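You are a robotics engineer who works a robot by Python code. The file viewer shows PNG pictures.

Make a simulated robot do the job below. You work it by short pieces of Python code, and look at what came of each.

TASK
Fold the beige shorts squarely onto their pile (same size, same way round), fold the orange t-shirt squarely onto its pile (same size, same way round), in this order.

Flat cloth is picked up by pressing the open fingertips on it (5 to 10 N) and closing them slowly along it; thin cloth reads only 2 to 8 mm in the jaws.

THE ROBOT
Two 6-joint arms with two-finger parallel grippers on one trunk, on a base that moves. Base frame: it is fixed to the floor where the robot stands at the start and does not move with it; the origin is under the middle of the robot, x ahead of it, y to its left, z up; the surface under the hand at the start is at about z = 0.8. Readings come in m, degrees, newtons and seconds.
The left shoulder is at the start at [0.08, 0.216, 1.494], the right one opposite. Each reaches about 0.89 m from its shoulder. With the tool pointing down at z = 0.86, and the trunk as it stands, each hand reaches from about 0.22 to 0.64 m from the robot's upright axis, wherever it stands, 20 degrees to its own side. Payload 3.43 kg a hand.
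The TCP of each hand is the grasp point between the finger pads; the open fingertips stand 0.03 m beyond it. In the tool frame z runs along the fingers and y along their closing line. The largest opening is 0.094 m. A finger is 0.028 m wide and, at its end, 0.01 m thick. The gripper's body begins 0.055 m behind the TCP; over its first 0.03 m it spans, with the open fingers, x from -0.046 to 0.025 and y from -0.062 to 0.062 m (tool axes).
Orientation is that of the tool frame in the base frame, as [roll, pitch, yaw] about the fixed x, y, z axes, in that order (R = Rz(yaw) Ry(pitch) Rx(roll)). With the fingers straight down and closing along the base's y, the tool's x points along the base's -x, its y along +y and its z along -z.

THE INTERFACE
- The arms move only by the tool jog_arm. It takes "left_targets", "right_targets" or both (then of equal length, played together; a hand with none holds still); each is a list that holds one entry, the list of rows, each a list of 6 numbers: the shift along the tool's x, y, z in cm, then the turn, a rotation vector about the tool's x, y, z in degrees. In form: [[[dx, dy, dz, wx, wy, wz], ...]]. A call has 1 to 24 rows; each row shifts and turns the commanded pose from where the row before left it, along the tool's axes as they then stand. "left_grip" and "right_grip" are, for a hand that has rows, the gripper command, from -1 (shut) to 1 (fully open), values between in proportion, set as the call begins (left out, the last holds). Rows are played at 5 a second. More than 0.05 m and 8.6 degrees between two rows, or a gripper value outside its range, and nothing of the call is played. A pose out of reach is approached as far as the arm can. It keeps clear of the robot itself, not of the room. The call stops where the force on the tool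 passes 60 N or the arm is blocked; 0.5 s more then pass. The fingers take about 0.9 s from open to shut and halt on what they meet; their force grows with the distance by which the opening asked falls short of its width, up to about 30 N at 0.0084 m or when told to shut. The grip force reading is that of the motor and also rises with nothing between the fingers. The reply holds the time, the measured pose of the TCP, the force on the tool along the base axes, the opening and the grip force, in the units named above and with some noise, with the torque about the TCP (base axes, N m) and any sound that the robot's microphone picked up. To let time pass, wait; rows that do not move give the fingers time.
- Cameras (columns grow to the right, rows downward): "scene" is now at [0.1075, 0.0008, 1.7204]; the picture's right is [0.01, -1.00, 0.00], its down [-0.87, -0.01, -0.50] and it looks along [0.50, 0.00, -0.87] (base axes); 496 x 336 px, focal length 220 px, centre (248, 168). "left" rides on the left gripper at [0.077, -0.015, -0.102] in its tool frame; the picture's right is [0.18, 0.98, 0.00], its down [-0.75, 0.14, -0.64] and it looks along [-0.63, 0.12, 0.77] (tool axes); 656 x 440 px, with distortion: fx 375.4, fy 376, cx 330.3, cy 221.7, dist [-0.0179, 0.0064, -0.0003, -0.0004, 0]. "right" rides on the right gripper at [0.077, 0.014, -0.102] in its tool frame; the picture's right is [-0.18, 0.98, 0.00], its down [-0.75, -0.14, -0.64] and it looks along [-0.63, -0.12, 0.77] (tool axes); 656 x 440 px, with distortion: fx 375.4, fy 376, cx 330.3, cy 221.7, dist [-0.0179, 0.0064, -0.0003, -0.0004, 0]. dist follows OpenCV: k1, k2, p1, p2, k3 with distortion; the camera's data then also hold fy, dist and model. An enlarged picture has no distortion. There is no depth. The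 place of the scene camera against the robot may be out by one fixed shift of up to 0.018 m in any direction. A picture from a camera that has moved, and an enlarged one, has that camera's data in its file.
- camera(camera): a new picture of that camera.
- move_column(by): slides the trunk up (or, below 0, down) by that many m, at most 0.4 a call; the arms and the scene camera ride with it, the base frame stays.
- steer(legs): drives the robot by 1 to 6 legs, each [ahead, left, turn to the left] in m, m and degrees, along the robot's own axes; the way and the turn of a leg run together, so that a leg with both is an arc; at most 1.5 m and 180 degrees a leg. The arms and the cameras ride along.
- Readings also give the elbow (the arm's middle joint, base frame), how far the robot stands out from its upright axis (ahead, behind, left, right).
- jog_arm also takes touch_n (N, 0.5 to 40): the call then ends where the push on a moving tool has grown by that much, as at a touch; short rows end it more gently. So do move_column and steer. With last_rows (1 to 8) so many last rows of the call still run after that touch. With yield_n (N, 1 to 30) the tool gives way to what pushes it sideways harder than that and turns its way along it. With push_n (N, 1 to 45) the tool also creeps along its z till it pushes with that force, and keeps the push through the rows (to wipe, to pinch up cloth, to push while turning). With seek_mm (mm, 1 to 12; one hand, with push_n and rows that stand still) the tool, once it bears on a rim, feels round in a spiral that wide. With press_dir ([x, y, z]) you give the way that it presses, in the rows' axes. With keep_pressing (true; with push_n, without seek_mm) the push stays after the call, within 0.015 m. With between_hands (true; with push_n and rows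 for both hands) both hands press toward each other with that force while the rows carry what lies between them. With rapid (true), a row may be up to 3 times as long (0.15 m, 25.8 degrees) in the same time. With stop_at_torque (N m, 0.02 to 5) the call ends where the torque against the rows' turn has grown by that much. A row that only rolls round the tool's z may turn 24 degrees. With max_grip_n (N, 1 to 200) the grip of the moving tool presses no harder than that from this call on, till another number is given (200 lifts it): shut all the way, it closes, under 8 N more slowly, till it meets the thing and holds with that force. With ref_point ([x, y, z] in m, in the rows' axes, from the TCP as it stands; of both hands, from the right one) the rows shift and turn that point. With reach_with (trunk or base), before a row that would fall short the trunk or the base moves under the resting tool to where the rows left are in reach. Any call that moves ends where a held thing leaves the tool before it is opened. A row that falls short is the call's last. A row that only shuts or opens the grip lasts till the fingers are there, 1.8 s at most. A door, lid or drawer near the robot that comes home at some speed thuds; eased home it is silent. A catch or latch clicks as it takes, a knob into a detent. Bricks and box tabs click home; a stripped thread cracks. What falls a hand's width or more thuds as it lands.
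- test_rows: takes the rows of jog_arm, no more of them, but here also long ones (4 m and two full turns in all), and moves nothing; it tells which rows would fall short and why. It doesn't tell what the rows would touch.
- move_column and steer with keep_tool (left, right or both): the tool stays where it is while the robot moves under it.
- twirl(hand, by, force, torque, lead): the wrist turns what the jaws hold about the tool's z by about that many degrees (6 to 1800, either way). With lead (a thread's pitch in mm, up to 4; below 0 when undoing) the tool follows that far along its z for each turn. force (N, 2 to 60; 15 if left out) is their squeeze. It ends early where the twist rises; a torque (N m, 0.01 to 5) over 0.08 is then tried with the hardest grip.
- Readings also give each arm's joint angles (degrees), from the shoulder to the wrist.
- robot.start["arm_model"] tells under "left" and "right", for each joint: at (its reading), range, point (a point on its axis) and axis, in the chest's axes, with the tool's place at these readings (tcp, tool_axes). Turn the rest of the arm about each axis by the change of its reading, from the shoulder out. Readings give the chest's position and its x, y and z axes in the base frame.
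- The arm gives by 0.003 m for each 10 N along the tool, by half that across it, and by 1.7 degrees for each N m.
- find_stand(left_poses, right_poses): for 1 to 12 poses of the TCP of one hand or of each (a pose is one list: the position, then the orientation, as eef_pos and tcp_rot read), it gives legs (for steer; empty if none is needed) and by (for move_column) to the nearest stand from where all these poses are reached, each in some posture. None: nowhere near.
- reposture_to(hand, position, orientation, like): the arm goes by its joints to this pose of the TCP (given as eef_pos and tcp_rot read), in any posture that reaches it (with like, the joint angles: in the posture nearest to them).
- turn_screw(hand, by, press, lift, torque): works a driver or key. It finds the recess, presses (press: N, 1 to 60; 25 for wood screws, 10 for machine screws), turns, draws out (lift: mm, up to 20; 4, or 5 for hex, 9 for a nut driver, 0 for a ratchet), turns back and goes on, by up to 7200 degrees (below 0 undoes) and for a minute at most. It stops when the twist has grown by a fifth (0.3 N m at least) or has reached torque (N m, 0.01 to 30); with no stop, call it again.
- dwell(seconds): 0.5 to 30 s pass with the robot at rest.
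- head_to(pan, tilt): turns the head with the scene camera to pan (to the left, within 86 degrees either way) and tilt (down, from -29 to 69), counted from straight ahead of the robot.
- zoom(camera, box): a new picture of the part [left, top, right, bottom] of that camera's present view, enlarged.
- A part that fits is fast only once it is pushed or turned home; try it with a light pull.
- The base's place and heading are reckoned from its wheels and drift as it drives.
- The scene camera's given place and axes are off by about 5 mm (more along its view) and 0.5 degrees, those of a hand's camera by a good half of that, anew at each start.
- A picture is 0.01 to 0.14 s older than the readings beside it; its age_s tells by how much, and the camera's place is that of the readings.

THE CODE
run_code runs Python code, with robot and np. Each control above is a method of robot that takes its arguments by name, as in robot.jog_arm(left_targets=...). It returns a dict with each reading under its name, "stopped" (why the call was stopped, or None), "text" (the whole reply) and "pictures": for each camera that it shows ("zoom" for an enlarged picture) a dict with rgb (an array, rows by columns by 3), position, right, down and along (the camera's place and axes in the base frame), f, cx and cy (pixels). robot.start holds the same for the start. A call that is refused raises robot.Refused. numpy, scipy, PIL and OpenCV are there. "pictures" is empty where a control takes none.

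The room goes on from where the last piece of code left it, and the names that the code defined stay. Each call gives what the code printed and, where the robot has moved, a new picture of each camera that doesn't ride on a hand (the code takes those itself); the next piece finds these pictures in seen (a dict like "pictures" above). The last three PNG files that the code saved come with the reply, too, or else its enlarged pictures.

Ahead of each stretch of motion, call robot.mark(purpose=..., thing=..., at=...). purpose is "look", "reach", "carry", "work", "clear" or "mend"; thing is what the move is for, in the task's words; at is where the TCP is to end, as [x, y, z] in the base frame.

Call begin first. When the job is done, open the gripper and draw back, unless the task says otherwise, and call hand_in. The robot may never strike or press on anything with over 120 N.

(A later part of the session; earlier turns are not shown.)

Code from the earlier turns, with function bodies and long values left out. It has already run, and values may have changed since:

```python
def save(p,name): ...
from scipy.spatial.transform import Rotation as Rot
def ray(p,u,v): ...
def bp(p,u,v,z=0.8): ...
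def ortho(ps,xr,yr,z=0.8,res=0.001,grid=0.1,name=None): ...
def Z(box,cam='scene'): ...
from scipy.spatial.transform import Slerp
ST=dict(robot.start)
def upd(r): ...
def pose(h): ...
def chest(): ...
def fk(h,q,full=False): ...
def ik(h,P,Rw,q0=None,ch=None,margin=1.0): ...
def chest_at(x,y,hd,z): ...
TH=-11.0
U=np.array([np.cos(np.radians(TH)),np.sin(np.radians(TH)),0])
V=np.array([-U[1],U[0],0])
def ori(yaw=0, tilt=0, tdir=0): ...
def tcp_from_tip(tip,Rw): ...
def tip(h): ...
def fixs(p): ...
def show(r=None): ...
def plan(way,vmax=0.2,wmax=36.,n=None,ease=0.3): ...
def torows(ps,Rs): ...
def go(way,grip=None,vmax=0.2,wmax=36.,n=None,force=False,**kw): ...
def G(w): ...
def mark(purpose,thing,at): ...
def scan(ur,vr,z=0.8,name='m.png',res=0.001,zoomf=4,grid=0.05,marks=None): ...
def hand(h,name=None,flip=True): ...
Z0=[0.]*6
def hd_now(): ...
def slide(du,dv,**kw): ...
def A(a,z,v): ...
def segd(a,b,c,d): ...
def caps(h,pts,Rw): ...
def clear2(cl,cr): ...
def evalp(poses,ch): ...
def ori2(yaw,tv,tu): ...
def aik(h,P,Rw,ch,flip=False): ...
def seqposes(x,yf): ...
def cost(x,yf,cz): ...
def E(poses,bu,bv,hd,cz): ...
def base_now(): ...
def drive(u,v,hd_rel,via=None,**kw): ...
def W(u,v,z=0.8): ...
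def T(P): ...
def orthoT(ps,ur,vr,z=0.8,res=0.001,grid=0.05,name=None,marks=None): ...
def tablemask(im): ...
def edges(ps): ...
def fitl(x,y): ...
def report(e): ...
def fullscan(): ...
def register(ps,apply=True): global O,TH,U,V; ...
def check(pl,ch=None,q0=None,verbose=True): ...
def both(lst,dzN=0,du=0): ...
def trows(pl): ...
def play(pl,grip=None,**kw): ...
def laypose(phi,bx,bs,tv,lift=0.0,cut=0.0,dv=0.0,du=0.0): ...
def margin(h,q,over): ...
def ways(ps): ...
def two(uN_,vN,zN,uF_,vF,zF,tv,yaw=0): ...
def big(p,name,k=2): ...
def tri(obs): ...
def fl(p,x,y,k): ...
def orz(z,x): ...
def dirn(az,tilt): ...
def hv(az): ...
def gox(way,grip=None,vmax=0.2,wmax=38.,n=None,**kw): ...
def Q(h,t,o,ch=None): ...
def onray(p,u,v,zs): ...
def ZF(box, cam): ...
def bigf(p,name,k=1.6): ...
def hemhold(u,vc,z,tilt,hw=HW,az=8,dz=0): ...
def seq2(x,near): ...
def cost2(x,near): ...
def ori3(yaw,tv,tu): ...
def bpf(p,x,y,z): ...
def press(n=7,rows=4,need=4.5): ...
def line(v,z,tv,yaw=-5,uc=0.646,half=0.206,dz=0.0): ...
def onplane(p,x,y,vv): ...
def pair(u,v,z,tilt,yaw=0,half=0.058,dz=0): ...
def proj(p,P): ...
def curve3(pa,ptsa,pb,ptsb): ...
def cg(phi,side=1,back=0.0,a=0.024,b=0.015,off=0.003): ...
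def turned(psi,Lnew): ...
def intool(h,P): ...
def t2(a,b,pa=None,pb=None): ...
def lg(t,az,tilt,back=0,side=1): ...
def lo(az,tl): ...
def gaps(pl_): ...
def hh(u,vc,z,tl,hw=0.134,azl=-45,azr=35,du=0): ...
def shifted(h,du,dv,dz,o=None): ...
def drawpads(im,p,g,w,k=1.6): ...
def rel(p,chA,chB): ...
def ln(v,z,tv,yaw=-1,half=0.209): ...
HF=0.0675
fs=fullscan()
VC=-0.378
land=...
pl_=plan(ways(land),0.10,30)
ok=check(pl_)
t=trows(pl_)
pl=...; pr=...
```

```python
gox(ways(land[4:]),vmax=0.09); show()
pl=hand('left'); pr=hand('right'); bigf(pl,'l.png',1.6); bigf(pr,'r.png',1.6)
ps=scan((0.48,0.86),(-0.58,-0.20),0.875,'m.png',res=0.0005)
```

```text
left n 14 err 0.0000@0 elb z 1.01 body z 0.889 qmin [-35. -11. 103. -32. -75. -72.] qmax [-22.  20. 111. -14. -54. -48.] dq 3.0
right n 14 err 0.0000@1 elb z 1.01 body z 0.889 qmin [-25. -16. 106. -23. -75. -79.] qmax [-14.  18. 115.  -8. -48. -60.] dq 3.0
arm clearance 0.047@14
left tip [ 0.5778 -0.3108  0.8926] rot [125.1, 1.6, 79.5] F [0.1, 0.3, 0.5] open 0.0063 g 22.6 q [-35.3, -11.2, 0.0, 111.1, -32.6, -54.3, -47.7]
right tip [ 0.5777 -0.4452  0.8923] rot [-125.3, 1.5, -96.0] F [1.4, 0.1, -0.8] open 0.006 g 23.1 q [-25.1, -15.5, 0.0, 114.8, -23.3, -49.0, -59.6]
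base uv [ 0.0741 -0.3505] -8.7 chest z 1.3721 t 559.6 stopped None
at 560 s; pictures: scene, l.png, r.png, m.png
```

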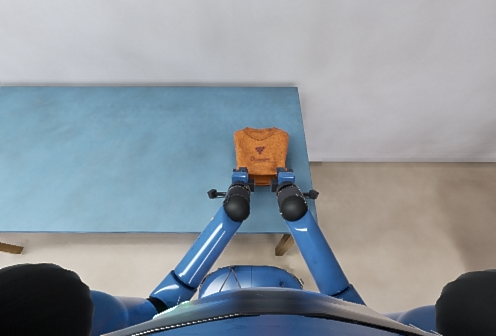

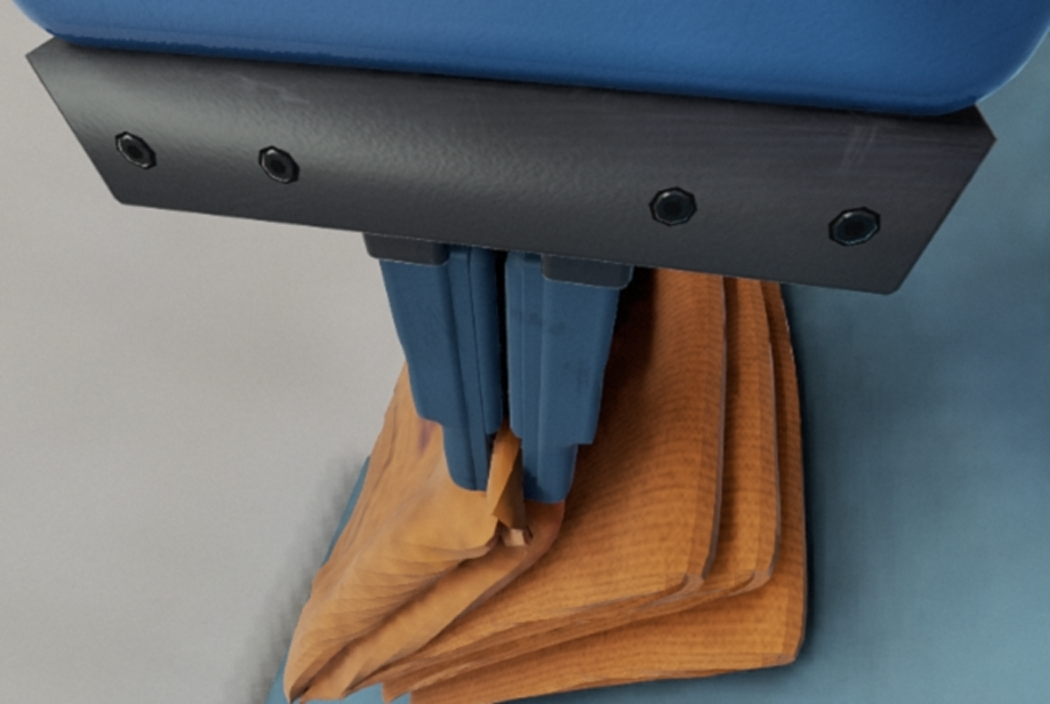

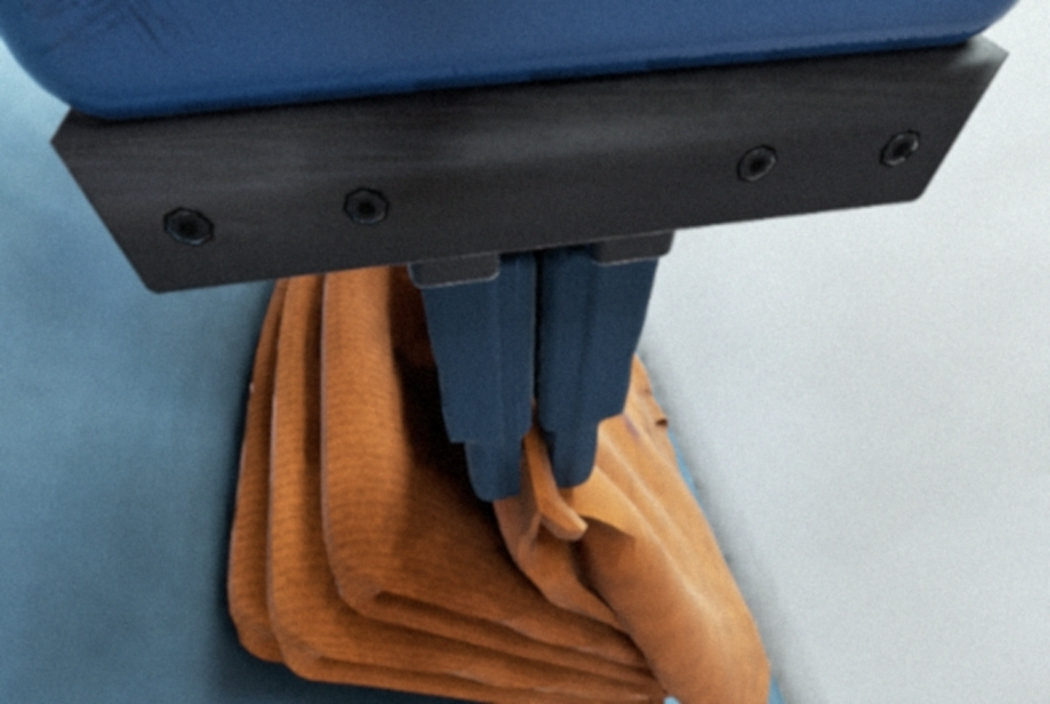

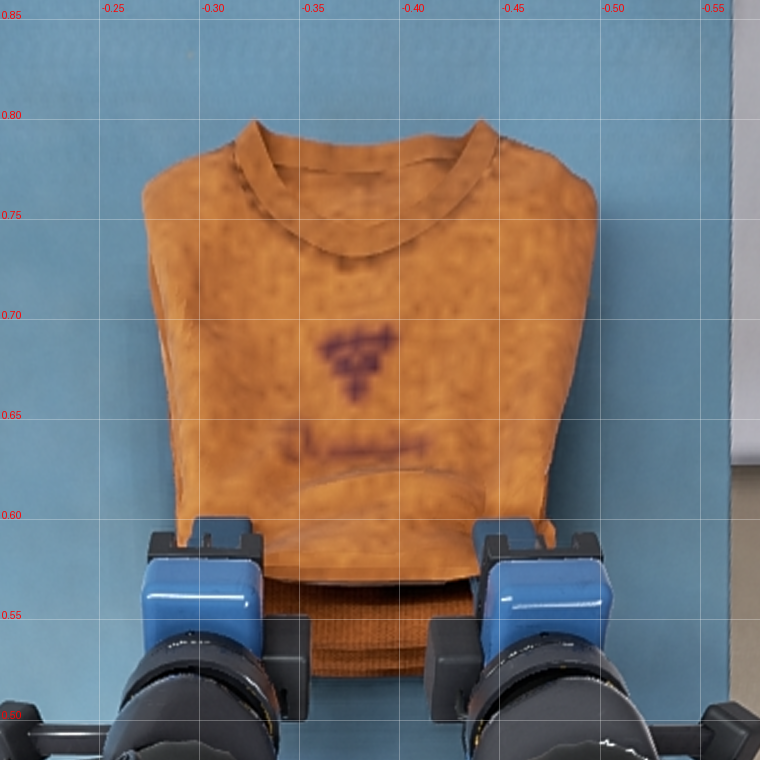

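```python
zl=ZF([140,260,420,440],'left'); bigf(zl,'l.png',1.6)
zr=ZF([260,260,540,440],'right'); bigf(zr,'r.png',1.6)
z1=fixs(Z([222,118,300,190])); big(z1,'z1.png',2)
```

```text
at 560 s; pictures: l.png, r.png, z1.png
```

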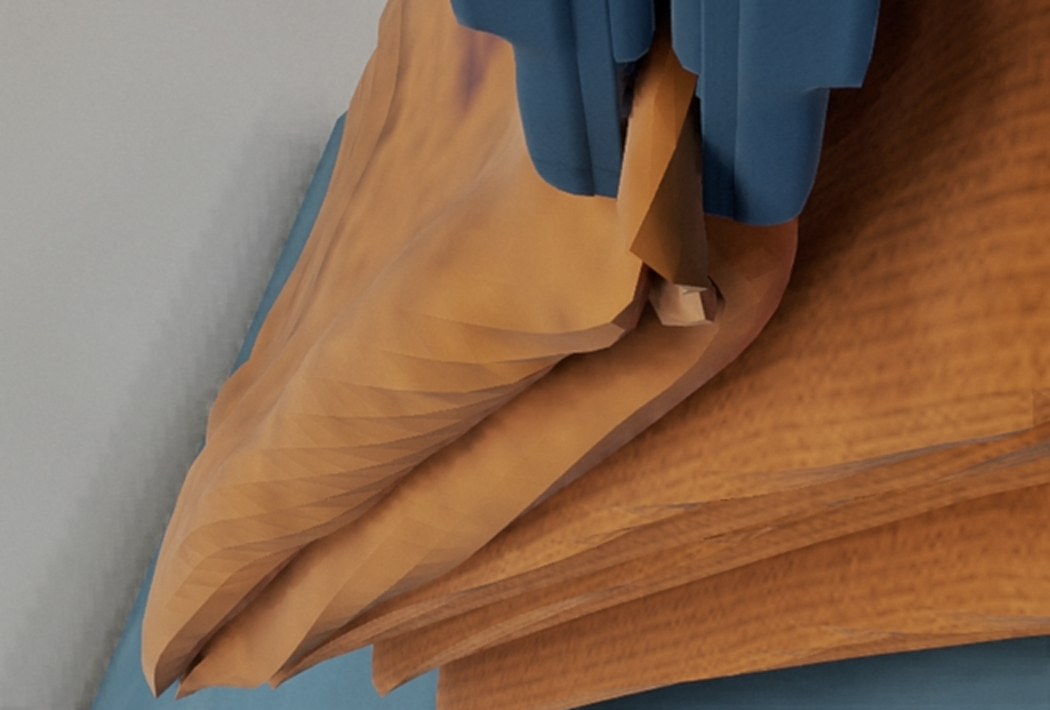

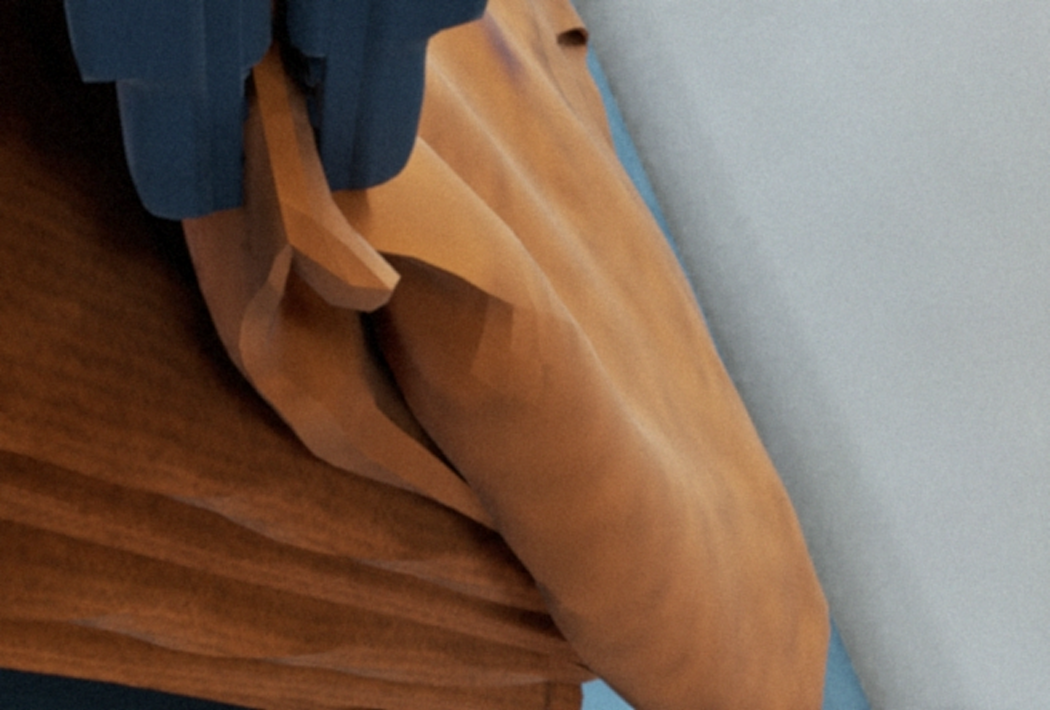

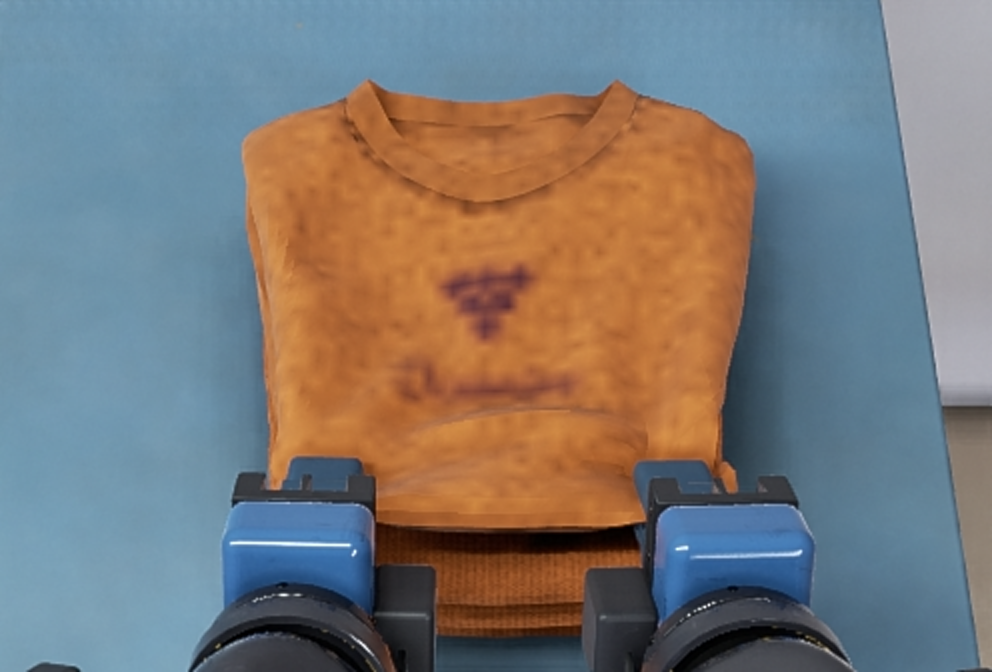

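```python
print('left collar tip'); t2((369,80),(584,30),z1,zr)
print('left shoulder corner'); t2((246,140),(157,697),z1,zl)
print('right roll far'); t2((742,138),(827,610),z1,zr)
print('crest: pile near-left corner etc')
for nm,(x,y) in {'crest mid':(510,527),'R roll':(755,190),'R roll2':(742,290),'R roll3':(725,390),'L':(244,160),'L2':(262,290),'tipR':(616,80)}.items():
    d=ray(z1,x/2,y/2); print(nm,[T(z1['position']+d*(zz-z1['position'][2])/d[2]).round(3).tolist() for zz in (0.865,0.88,0.895)])
```

```text
left collar tip
[ 0.7938 -0.3262  0.8808] [0.0017, 0.0017]
left shoulder corner
[ 0.7688 -0.2716  0.8712] [0.0007, 0.0007]
right roll far
[ 0.7509 -0.4848  0.8913] [0.0062, 0.0062]
crest: pile near-left corner etc
crest mid [[0.575, -0.386, 0.865], [0.567, -0.385, 0.88], [0.559, -0.384, 0.895]]
R roll [[0.746, -0.5, 0.865], [0.735, -0.497, 0.88], [0.723, -0.493, 0.895]]
R roll2 [[0.692, -0.49, 0.865], [0.682, -0.486, 0.88], [0.671, -0.483, 0.895]]
R roll3 [[0.641, -0.478, 0.865], [0.632, -0.475, 0.88], [0.622, -0.472, 0.895]]
L [[0.762, -0.271, 0.865], [0.75, -0.273, 0.88], [0.738, -0.274, 0.895]]
L2 [[0.691, -0.282, 0.865], [0.681, -0.283, 0.88], [0.67, -0.284, 0.895]]
tipR [[0.809, -0.441, 0.865], [0.797, -0.439, 0.88], [0.784, -0.437, 0.895]]
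at 560 s; pictures: none, as the robot has not moved
```

```python
VC=-0.376
gox(ways([pair(0.567,VC,0.882,56,0,HF)]),vmax=0.05); show()
mark('clear','orange t-shirt',tcp_from_tip(*pair(0.52,VC,0.93,48,0,HF)['left']))
upd(robot.jog_arm(left_targets=[[Z0]*2],right_targets=[[Z0]*2],left_grip=G(0.024),right_grip=G(0.024)))
gox(ways([pair(0.535,VC,0.889,56,0,HF),pair(0.52,VC,0.925,50,0,HF+0.012)]),vmax=0.07); show()
pl=hand('left'); pr=hand('right'); bigf(pl,'l.png',1.6); bigf(pr,'r.png',1.6)
ps=scan((0.48,0.86),(-0.58,-0.20),0.878,'m.png',res=0.0005)
```

```text
left n 4 err 0.0000@2 elb z 1.01 body z 0.877 qmin [-36. -13. 110. -35. -54. -48.] qmax [-35. -11. 111. -32. -51. -44.] dq 1.0
right n 4 err 0.0000@2 elb z 1.01 body z 0.877 qmin [-27. -17. 114. -27. -49. -60.] qmax [-25. -15. 115. -23. -46. -55.] dq 2.0
arm clearance 0.045@0
left tip [ 0.5671 -0.3081  0.8818] rot [123.9, 2.0, 79.0] F [-0.2, 0.6, 0.5] open 0.0063 g 22.4 q [-36.0, -13.5, 0.0, 110.4, -34.8, -51.0, -44.6]
right tip [ 0.567  -0.4431  0.8817] rot [-124.0, 1.5, -96.0] F [1.5, -0.3, -0.9] open 0.006 g 22.8 q [-26.9, -17.4, 0.0, 113.6, -27.2, -45.9, -55.0]
base uv [ 0.0741 -0.3505] -8.7 chest z 1.3721 t 560.9 stopped None
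left n 7 err 0.0000@4 elb z 1.01 body z 0.877 qmin [-41. -18. 110. -38. -66. -51.] qmax [-36. -13. 125. -29. -51. -40.] dq 4.0
right n 7 err 0.0000@7 elb z 1.02 body z 0.877 qmin [-30. -23. 114. -30. -60. -61.] qmax [-27. -17. 128. -21. -45. -51.] dq 4.0
arm clearance 0.045@2
left tip [ 0.5196 -0.2965  0.9247] rot [129.8, 1.9, 79.3] F [-0.3, 0.0, 0.7] open 0.0243 g 0.1 q [-38.7, -17.7, 0.0, 125.1, -29.0, -65.8, -50.6]
right tip [ 0.5196 -0.4546  0.9248] rot [-129.9, 1.6, -95.7] F [1.0, 0.9, -1.6] open 0.024 g 0.1 q [-27.8, -22.3, 0.0, 128.5, -20.7, -60.2, -61.7]
base uv [ 0.0741 -0.3505] -8.7 chest z 1.3721 t 564.0 stopped None
at 564 s; pictures: scene, l.png, r.png, m.png
```

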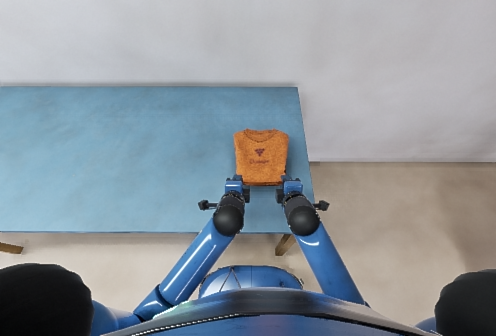

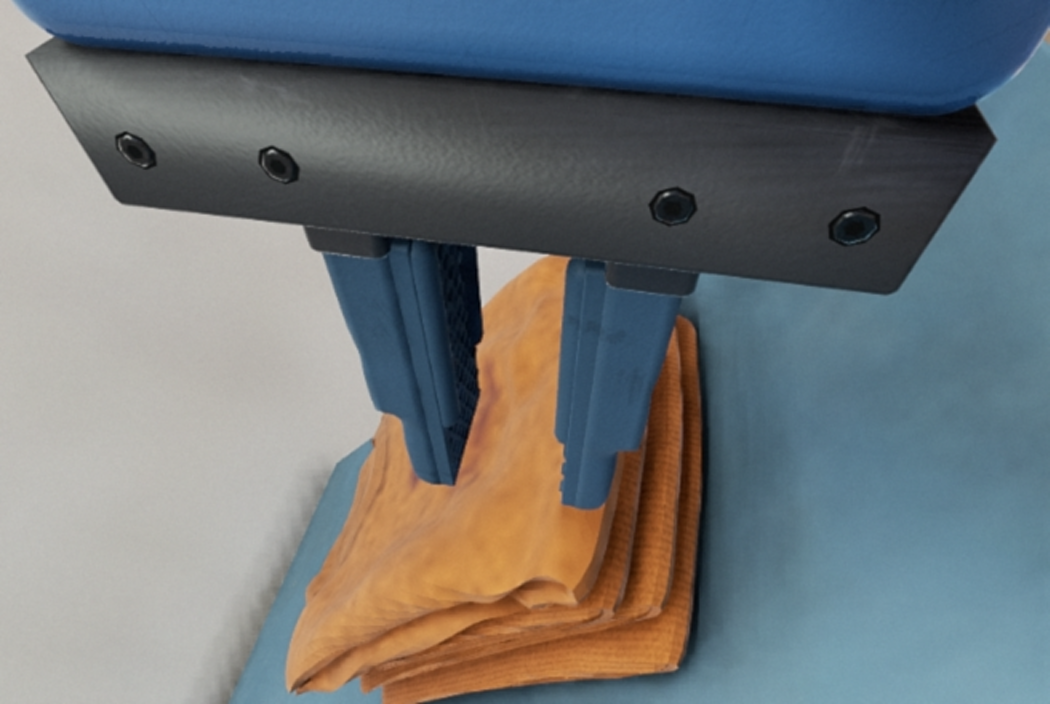

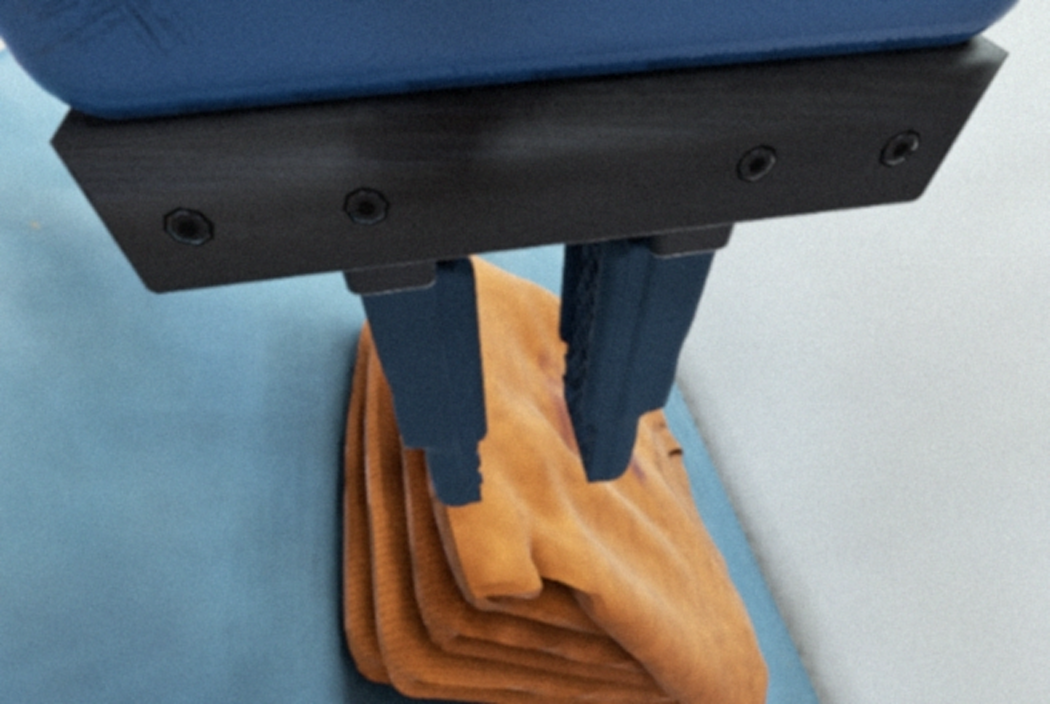

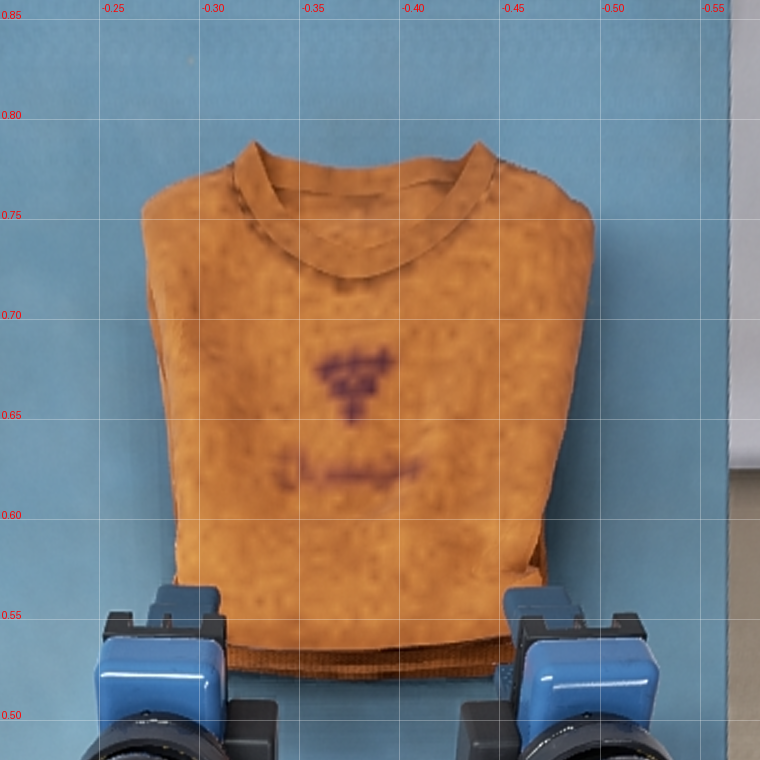

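```python
def tk(u,v,z,az=70,tl=70,w=0.05):
    """pose whose lower fingertip (pad edge) is at u,v,z"""
    o=orz(dirn(az,tl),hv(az-90)); return (W(u,v,z)-o.apply([0,w/2,0]),o)
for az in (55,65,75):
    for tl in (60,70,78):
        print(az,tl,Q('right',*tk(0.715,-0.545,0.885,az,tl)),Q('right',*tk(0.74,-0.455,0.874,az,tl)))
z1=fixs(Z([222,118,300,190])); big(z1,'z1.png',2)
zr=ZF([280,240,560,440],'right'); bigf(zr,'r.png',1.6)
```

```text
55 60 ([16.0, 19.0, 74.0, 58.0, -76.0, -168.0], 4.3, 1.04) ([5.0, 21.0, 70.0, 56.0, -65.0, -164.0], 8.4, 1.05)
55 70 ([19.0, 19.0, 68.0, 70.0, -74.0, -177.0], -5.2, 1.04) ([8.0, 20.0, 65.0, 70.0, -63.0, -176.0], -3.6, 1.04)
55 78 ([20.0, 20.0, 62.0, 80.0, -74.0, 174.0], -2.2, 1.04) ([9.0, 20.0, 58.0, 82.0, -63.0, 173.0], -1.4, 1.05)
65 60 ([17.0, 25.0, 65.0, 60.0, -84.0, -176.0], -4.2, 1.06) ([7.0, 27.0, 60.0, 59.0, -73.0, -173.0], -1.3, 1.07)
65 70 ([20.0, 26.0, 57.0, 71.0, -83.0, 175.0], -3.2, 1.06) ([9.0, 27.0, 53.0, 72.0, -72.0, 176.0], -4.1, 1.07)
65 78 ([21.0, 28.0, 48.0, 79.0, -84.0, 167.0], 4.9, 1.07) ([10.0, 29.0, 44.0, 82.0, -73.0, 166.0], 6.0, 1.07)
75 60 ([17.0, 33.0, 53.0, 60.0, -90.0, 175.0], -2.6, 1.09) ([8.0, 34.0, 48.0, 61.0, -80.0, 177.0], -4.6, 1.09)
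75 70 ([20.0, 36.0, 41.0, 69.0, -90.0, 166.0], 6.4, 1.1) ([10.0, 37.0, 35.0, 72.0, -80.0, 165.0], 6.7, 1.11)
75 78 ([21.0, 43.0, 20.0, 76.0, -90.0, 153.0], 0.3, 1.13) ([11.0, 46.0, 12.0, 82.0, -81.0, 150.0], -7.5, 1.15)
at 564 s; pictures: z1.png, r.png
```

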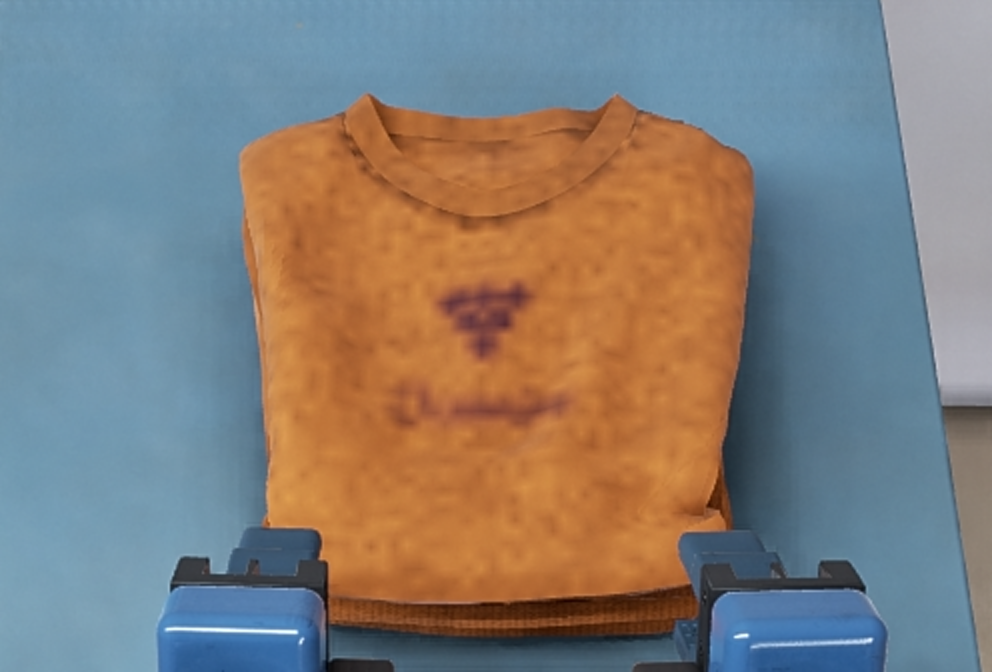

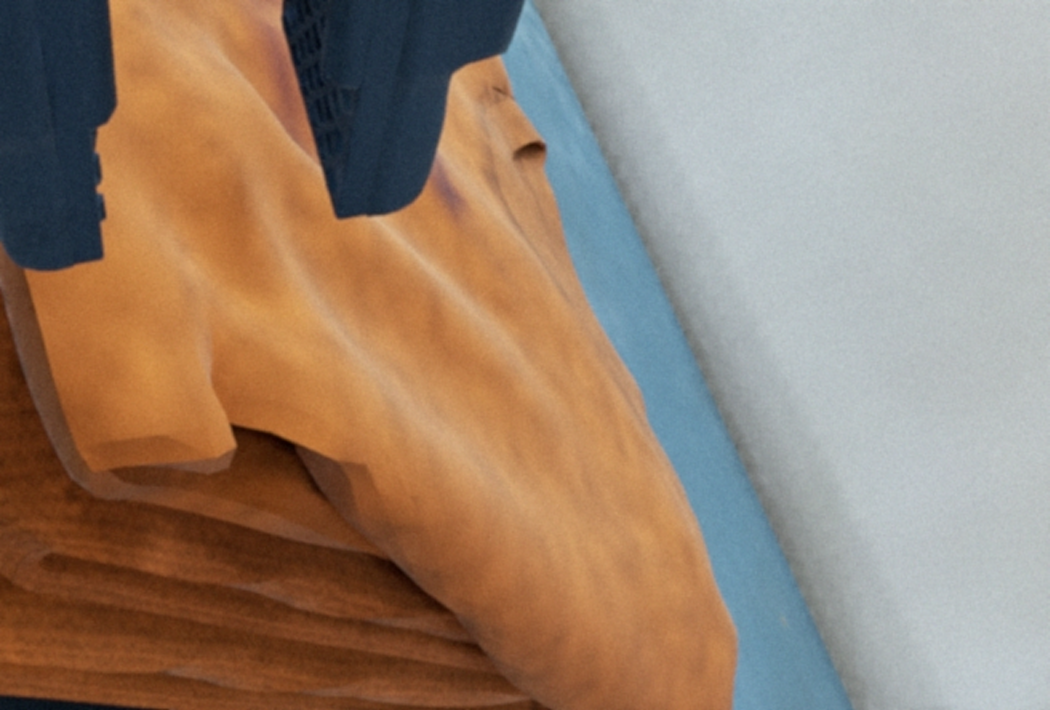

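```python
def rg(u,v,z,az=55,tl=68): return (W(u,v,z),orz(dirn(az,tl),hv(az+90)))
def lh(z): return (W(0.752-(z-0.87)*0.27,-0.325,z),orz(dirn(0,15),hv(90)))
E([{'left':lh(0.872),'right':p_} for p_ in [rg(0.70,-0.535,0.89),rg(0.735,-0.478,0.878),rg(0.735,-0.43,0.882,66),rg(0.795,-0.44,0.90,62),rg(0.79,-0.49,0.93,55,60)]],0.0741,-0.3505,-8.7-TH,1.372)
SRr=Slerp([0,1],Rot.concatenate([pose('right')[1],rg(0.70,-0.535,0.89)[1]]))
SLl=Slerp([0,1],Rot.concatenate([pose('left')[1],lh(0.9)[1]]))
pl_=plan({'left':[(W(0.62,-0.30,0.955),SLl(0.5)),(W(0.71,-0.318,0.945),SLl(0.9)),lh(0.91)],'right':[(W(0.575,-0.52,0.955),SRr(0.35)),(W(0.66,-0.55,0.925),SRr(0.8)),rg(0.70,-0.535,0.89)]},0.16,40); ok=check(pl_); t=trows(pl_); print(ok,t[:700])
ps_,Rs_=pl_['right']
for p_,R_ in list(zip(ps_,Rs_))[::3]: print(T(p_+R_.apply([0,0,0.03])).round(3),T(p_+R_.apply([0.09,0,-0.10])).round(3))
```

```text
margin 18.7 clear 0.075
    ('left', [-19.0, 37.0, 58.0, -5.0, -81.0, -70.0], 1.11)
    ('right', [19.0, 15.0, 71.0, 68.0, -74.0, 3.0], 1.03)
    0.161
    ('left', [-19.0, 37.0, 58.0, -5.0, -81.0, -70.0], 1.11)
    ('right', [11.0, 20.0, 63.0, 69.0, -65.0, 2.0], 1.04)
    0.118
    ('left', [-19.0, 37.0, 58.0, -5.0, -81.0, -70.0], 1.11)
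    ('right', [7.0, 26.0, 54.0, 70.0, -71.0, -3.0], 1.06)
    0.075
    ('left', [-19.0, 37.0, 58.0, -5.0, -81.0, -70.0], 1.11)
    ('right', [7.0, 37.0, 39.0, 72.0, -65.0, -7.0], 1.1)
    0.085
    ('left', [-19.0, 37.0, 58.0, -5.0, -81.0, -70.0], 1.11)
    ('right', [9.0, 29.0, 62.0, 57.0, -69.0, 15.0], 1.07)
    0.113
left n 21 err 0.0000@8 elb z 1.01 body z 0.931 qmin [-39. -18.  67. -29. -96. -71.] qmax [-20.  36. 125.  -5. -66. -51.] dq 5.0
right n 21 err 0.0000@21 elb z 1.01 body z 0.864 qmin [-28. -22.  71. -21. -92. -63.] qmax [ 20.  16. 131.  68. -60.   3.] dq 7.0
arm clearance 0.069@0
True every row is in reach
[ 0.52  -0.455  0.925] [ 0.424 -0.551  1.006]
[ 0.537 -0.481  0.94 ] [ 0.437 -0.582  1.011]
[ 0.562 -0.509  0.953] [ 0.454 -0.61   1.01 ]
[ 0.588 -0.528  0.954] [ 0.47  -0.623  1.   ]
[ 0.616 -0.543  0.946] [ 0.489 -0.628  0.985]
[ 0.647 -0.55   0.932] [ 0.511 -0.622  0.97 ]
[ 0.677 -0.546  0.913] [ 0.535 -0.603  0.955]
[ 0.7   -0.535  0.89 ] [ 0.557 -0.582  0.939]
at 564 s; pictures: scene
```

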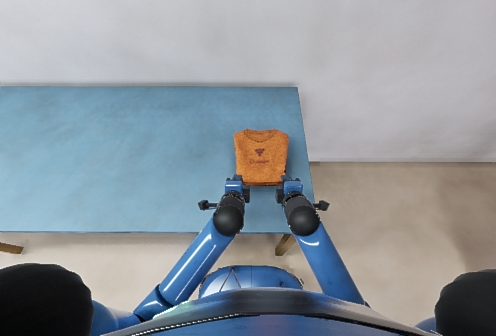

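```python
mark('mend','orange t-shirt',tcp_from_tip(*rg(0.735,-0.43,0.882,66)))
play(pl_,{'right':G(0.05),'left':G(0.015)}); show()
pr=hand('right'); big(pr,'r.png',1.6); pl=hand('left'); bigf(pl,'l.png',1.6)
z1=fixs(Z([232,112,310,184])); big(z1,'z1.png',2)
```

```text
left tip [ 0.7421 -0.3241  0.9095] rot [165.2, -0.3, 81.8] F [-0.6, 0.5, 0.8] open 0.0152 g 0.2 q [-19.7, 36.2, 0.0, 66.8, -5.3, -89.1, -70.5]
right tip [ 0.6998 -0.5362  0.8896] rot [111.9, -0.2, 136.8] F [2.3, -2.0, -1.1] open 0.05 g 0.1 q [19.2, 15.8, 0.0, 70.7, 68.2, -74.5, 2.7]
base uv [ 0.0741 -0.3505] -8.7 chest z 1.3721 t 568.6 stopped None
at 569 s; pictures: scene, r.png, l.png, z1.png
```

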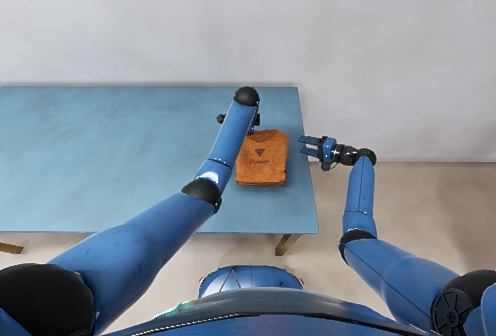

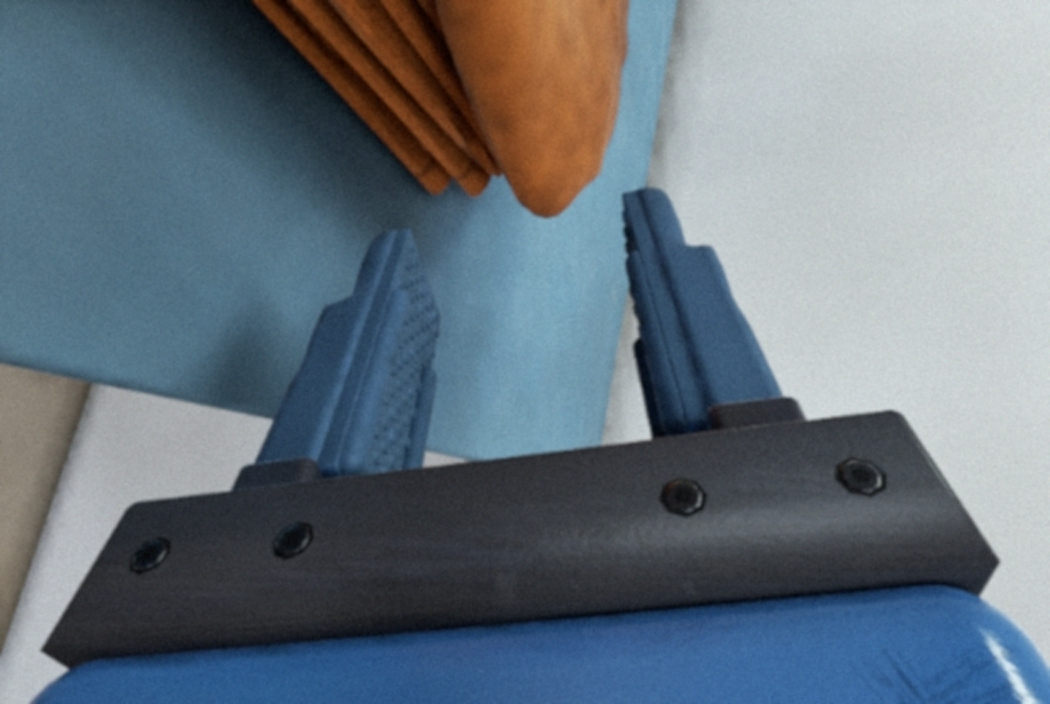

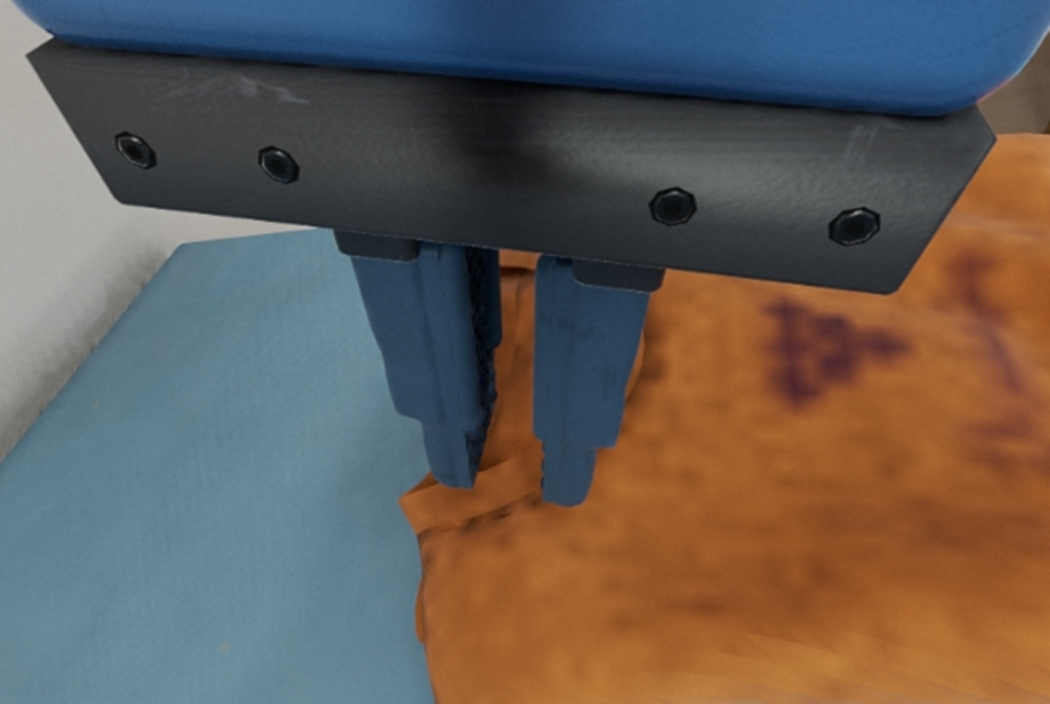

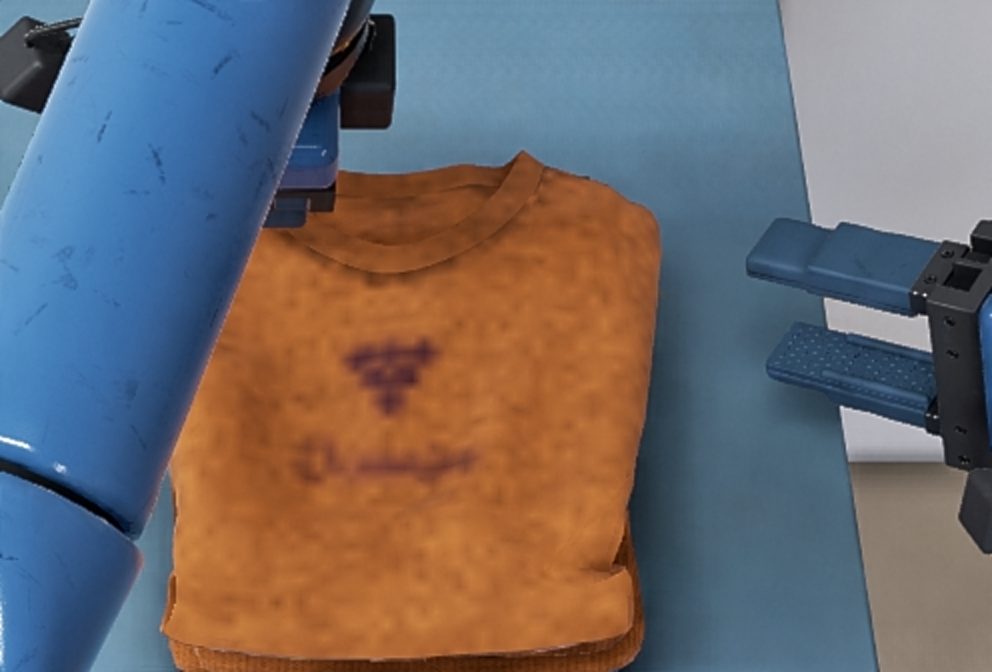

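```python
zr=Z([230,0,430,140],'right'); big(zr,'r.png',1.6)
def onu(p,x,y,u,k=1.6):
    d=ray(p,x/k,y/k); p0=T(p['position']); dd=np.array([d@U,d@V,d[2]]); return (p0+dd*(u-p0[0])/dd[0]).round(4)
print(T(pr['position']))
for nm,(x,y),uu in [('outer',(548,216),0.752),('outer2',(525,208),0.748),('junction',(500,175),0.735),('low2',(470,115),0.69),('low3',(445,40),0.66),('top',(598,178),0.765),('top2',(622,70),0.76),('pile3',(435,193),0.765),('pile2',(477,195),0.765),('pile1',(497,172),0.765)]:
    print(nm,onu(pr,x,y,uu),onu(pr,x,y,uu-0.02))
P,r_=tri([(z1,657/2,225/2),(pr,552/1.6,216/1.6)]); print(T(P),r_)
```

```text
[ 0.56865576 -0.58922805  0.9524    ]
outer [ 0.752  -0.5002  0.8682] [ 0.732  -0.5099  0.8774]
outer2 [ 0.748  -0.4992  0.8605] [ 0.728  -0.5092  0.8708]
junction [ 0.735  -0.4935  0.8551] [ 0.715  -0.505   0.8668]
low2 [ 0.69   -0.5017  0.8686] [ 0.67   -0.5161  0.8824]
low3 [ 0.66   -0.5047  0.8787] [ 0.64   -0.5232  0.8948]
top [ 0.765  -0.4781  0.8794] [ 0.745  -0.4894  0.8868]
top2 [ 0.76   -0.4355  0.8828] [ 0.74   -0.4516  0.8901]
pile3 [ 0.765  -0.4842  0.8087] [ 0.745  -0.4949  0.8233]
pile2 [ 0.765  -0.4851  0.8291] [ 0.745  -0.4957  0.8417]
pile1 [ 0.765  -0.4749  0.8359] [ 0.745  -0.4865  0.8478]
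[ 0.75582544 -0.49830406  0.86795788] [0.0, 0.0]
at 569 s; pictures: r.png
```

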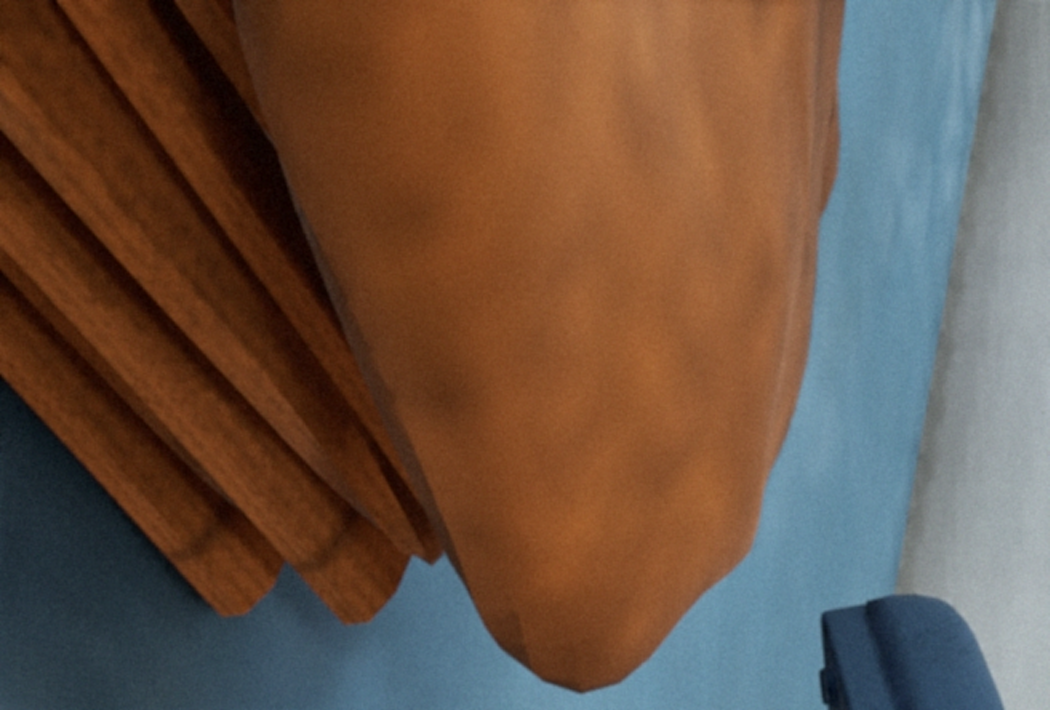

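```python
gox({'left':[lh(0.89),lh(0.876)],'right':[rg(0.72,-0.505,0.877,63),rg(0.73,-0.477,0.874,68)]},{'right':G(0.047)},vmax=0.06,wmax=20)
for i in range(2):
    r=upd(robot.jog_arm(left_targets=[[Z0]*4],push_n=4))
    if ST['left_ft_force'][2]>2.5: break
show()
pr=hand('right'); big(pr,'r.png',1.6)
z1=fixs(Z([232,112,310,184])); big(z1,'z1.png',2)
```

```text
left n 8 err 0.0000@0 elb z 1.10 body z 0.942 qmin [-20.  36.  59.  -5. -89. -71.] qmax [-19.  37.  67.  -5. -82. -70.] dq 1.0
right n 8 err 0.0000@6 elb z 1.03 body z 0.848 qmin [ 13.  16.  47.  68. -77. -10.] qmax [ 19.  29.  71.  70. -74.   3.] dq 4.0
arm clearance 0.122@8
left tip [ 0.7497 -0.3252  0.8742] rot [165.2, 0.2, 81.8] F [-1.4, 1.9, 3.6] open 0.0152 g 0.0 q [-19.3, 37.4, 0.0, 58.2, -4.8, -81.7, -70.2]
right tip [ 0.7296 -0.4775  0.8746] rot [111.9, 0.0, 149.4] F [1.2, -2.2, -0.2] open 0.047 g 0.0 q [12.7, 29.3, 0.0, 46.9, 70.4, -76.4, -9.7]
base uv [ 0.0741 -0.3505] -8.7 chest z 1.3722 t 572.8 stopped None
at 573 s; pictures: scene, r.png, z1.png
```

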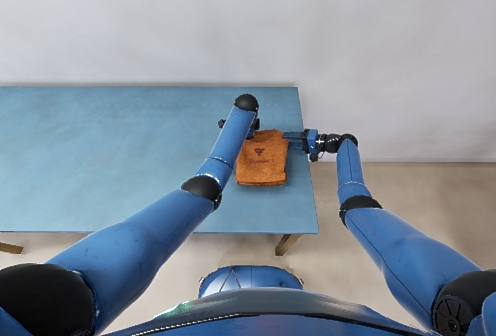

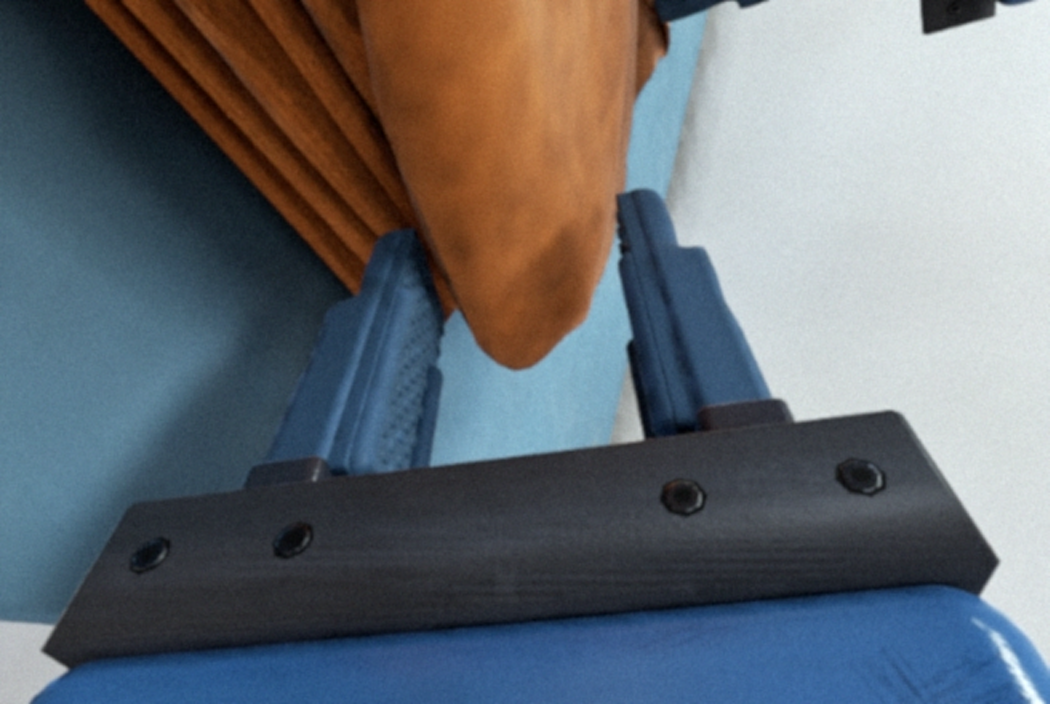

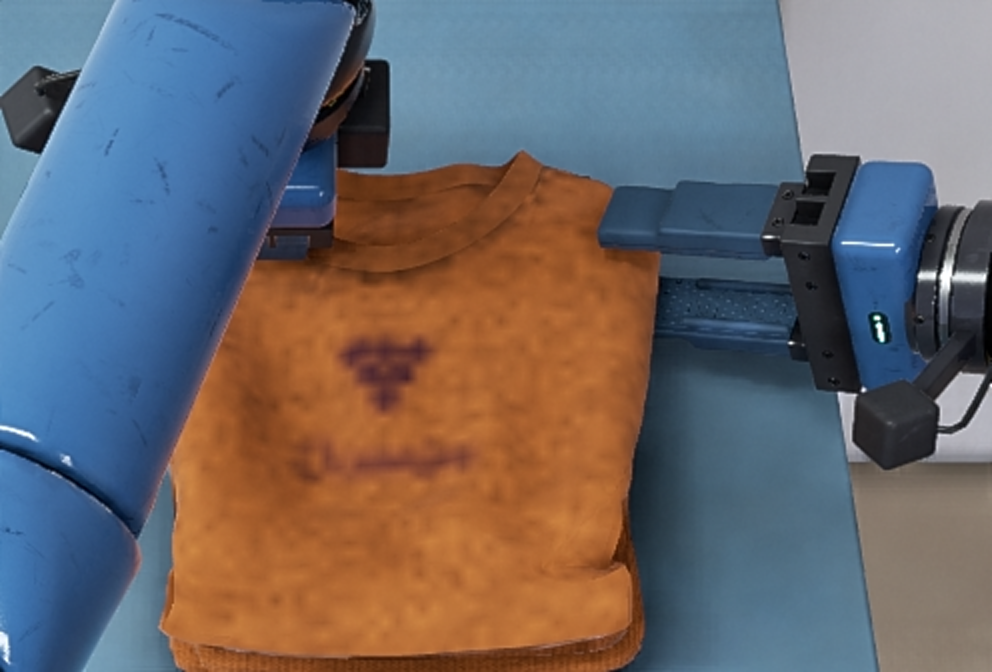

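```python
gox({'right':[rg(0.731,-0.473,0.879,68)]},{'right':G(0.022)},n=3)
gox({'right':[rg(0.731,-0.469,0.884,68,70)]},{'right':G(0.006)},n=3); show()
pr=hand('right'); big(pr,'r0.png',1.6)
gox({'right':[rg(0.729,-0.432,0.885,74,71)]},vmax=0.04,wmax=12); show()
pr=hand('right'); big(pr,'r.png',1.6)
z1=fixs(Z([232,112,310,184])); big(z1,'z1.png',2)
```

```text
right n 3 err 0.0000@2 elb z 1.07 body z 0.849 qmin [ 12.  29.  47.  70. -76. -10.] qmax [ 13.  29.  48.  70. -76.  -9.] dq 1.0
arm clearance 0.115@3
right n 3 err 0.0000@2 elb z 1.07 body z 0.853 qmin [ 12.  29.  48.  70. -77.  -9.] qmax [ 12.  29.  48.  72. -76.  -9.] dq 1.0
arm clearance 0.109@3
left tip [ 0.7499 -0.3253  0.8742] rot [165.2, 0.2, 81.8] F [-1.2, 1.8, 3.5] open 0.0152 g 0.0 q [-19.3, 37.4, 0.0, 58.2, -4.8, -81.6, -70.2]
right tip [ 0.7314 -0.468   0.8833] rot [110.5, 0.0, 149.9] F [0.6, 0.1, -0.6] open 0.006 g 3.1 q [11.9, 29.2, 0.0, 47.7, 71.7, -76.6, -9.2]
base uv [ 0.0741 -0.3505] -8.7 chest z 1.3721 t 575.8 stopped None
right n 7 err 0.0000@3 elb z 1.07 body z 0.854 qmin [  9.  29.  40.  72. -78. -14.] qmax [ 12.  33.  48.  74. -77.  -9.] dq 2.0
arm clearance 0.077@7
left tip [ 0.7498 -0.3252  0.8743] rot [165.2, 0.2, 81.8] F [-0.9, 1.7, 3.3] open 0.0152 g 0.1 q [-19.3, 37.4, 0.0, 58.2, -4.8, -81.6, -70.2]
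right tip [ 0.7286 -0.4317  0.8854] rot [108.8, -0.1, 155.7] F [2.2, -2.0, 1.9] open 0.006 g 4.2 q [8.6, 33.3, 0.0, 39.7, 73.7, -78.2, -14.1]
base uv [ 0.0741 -0.3505] -8.7 chest z 1.3721 t 577.5 stopped None
at 578 s; pictures: scene, r0.png, r.png, z1.png
```

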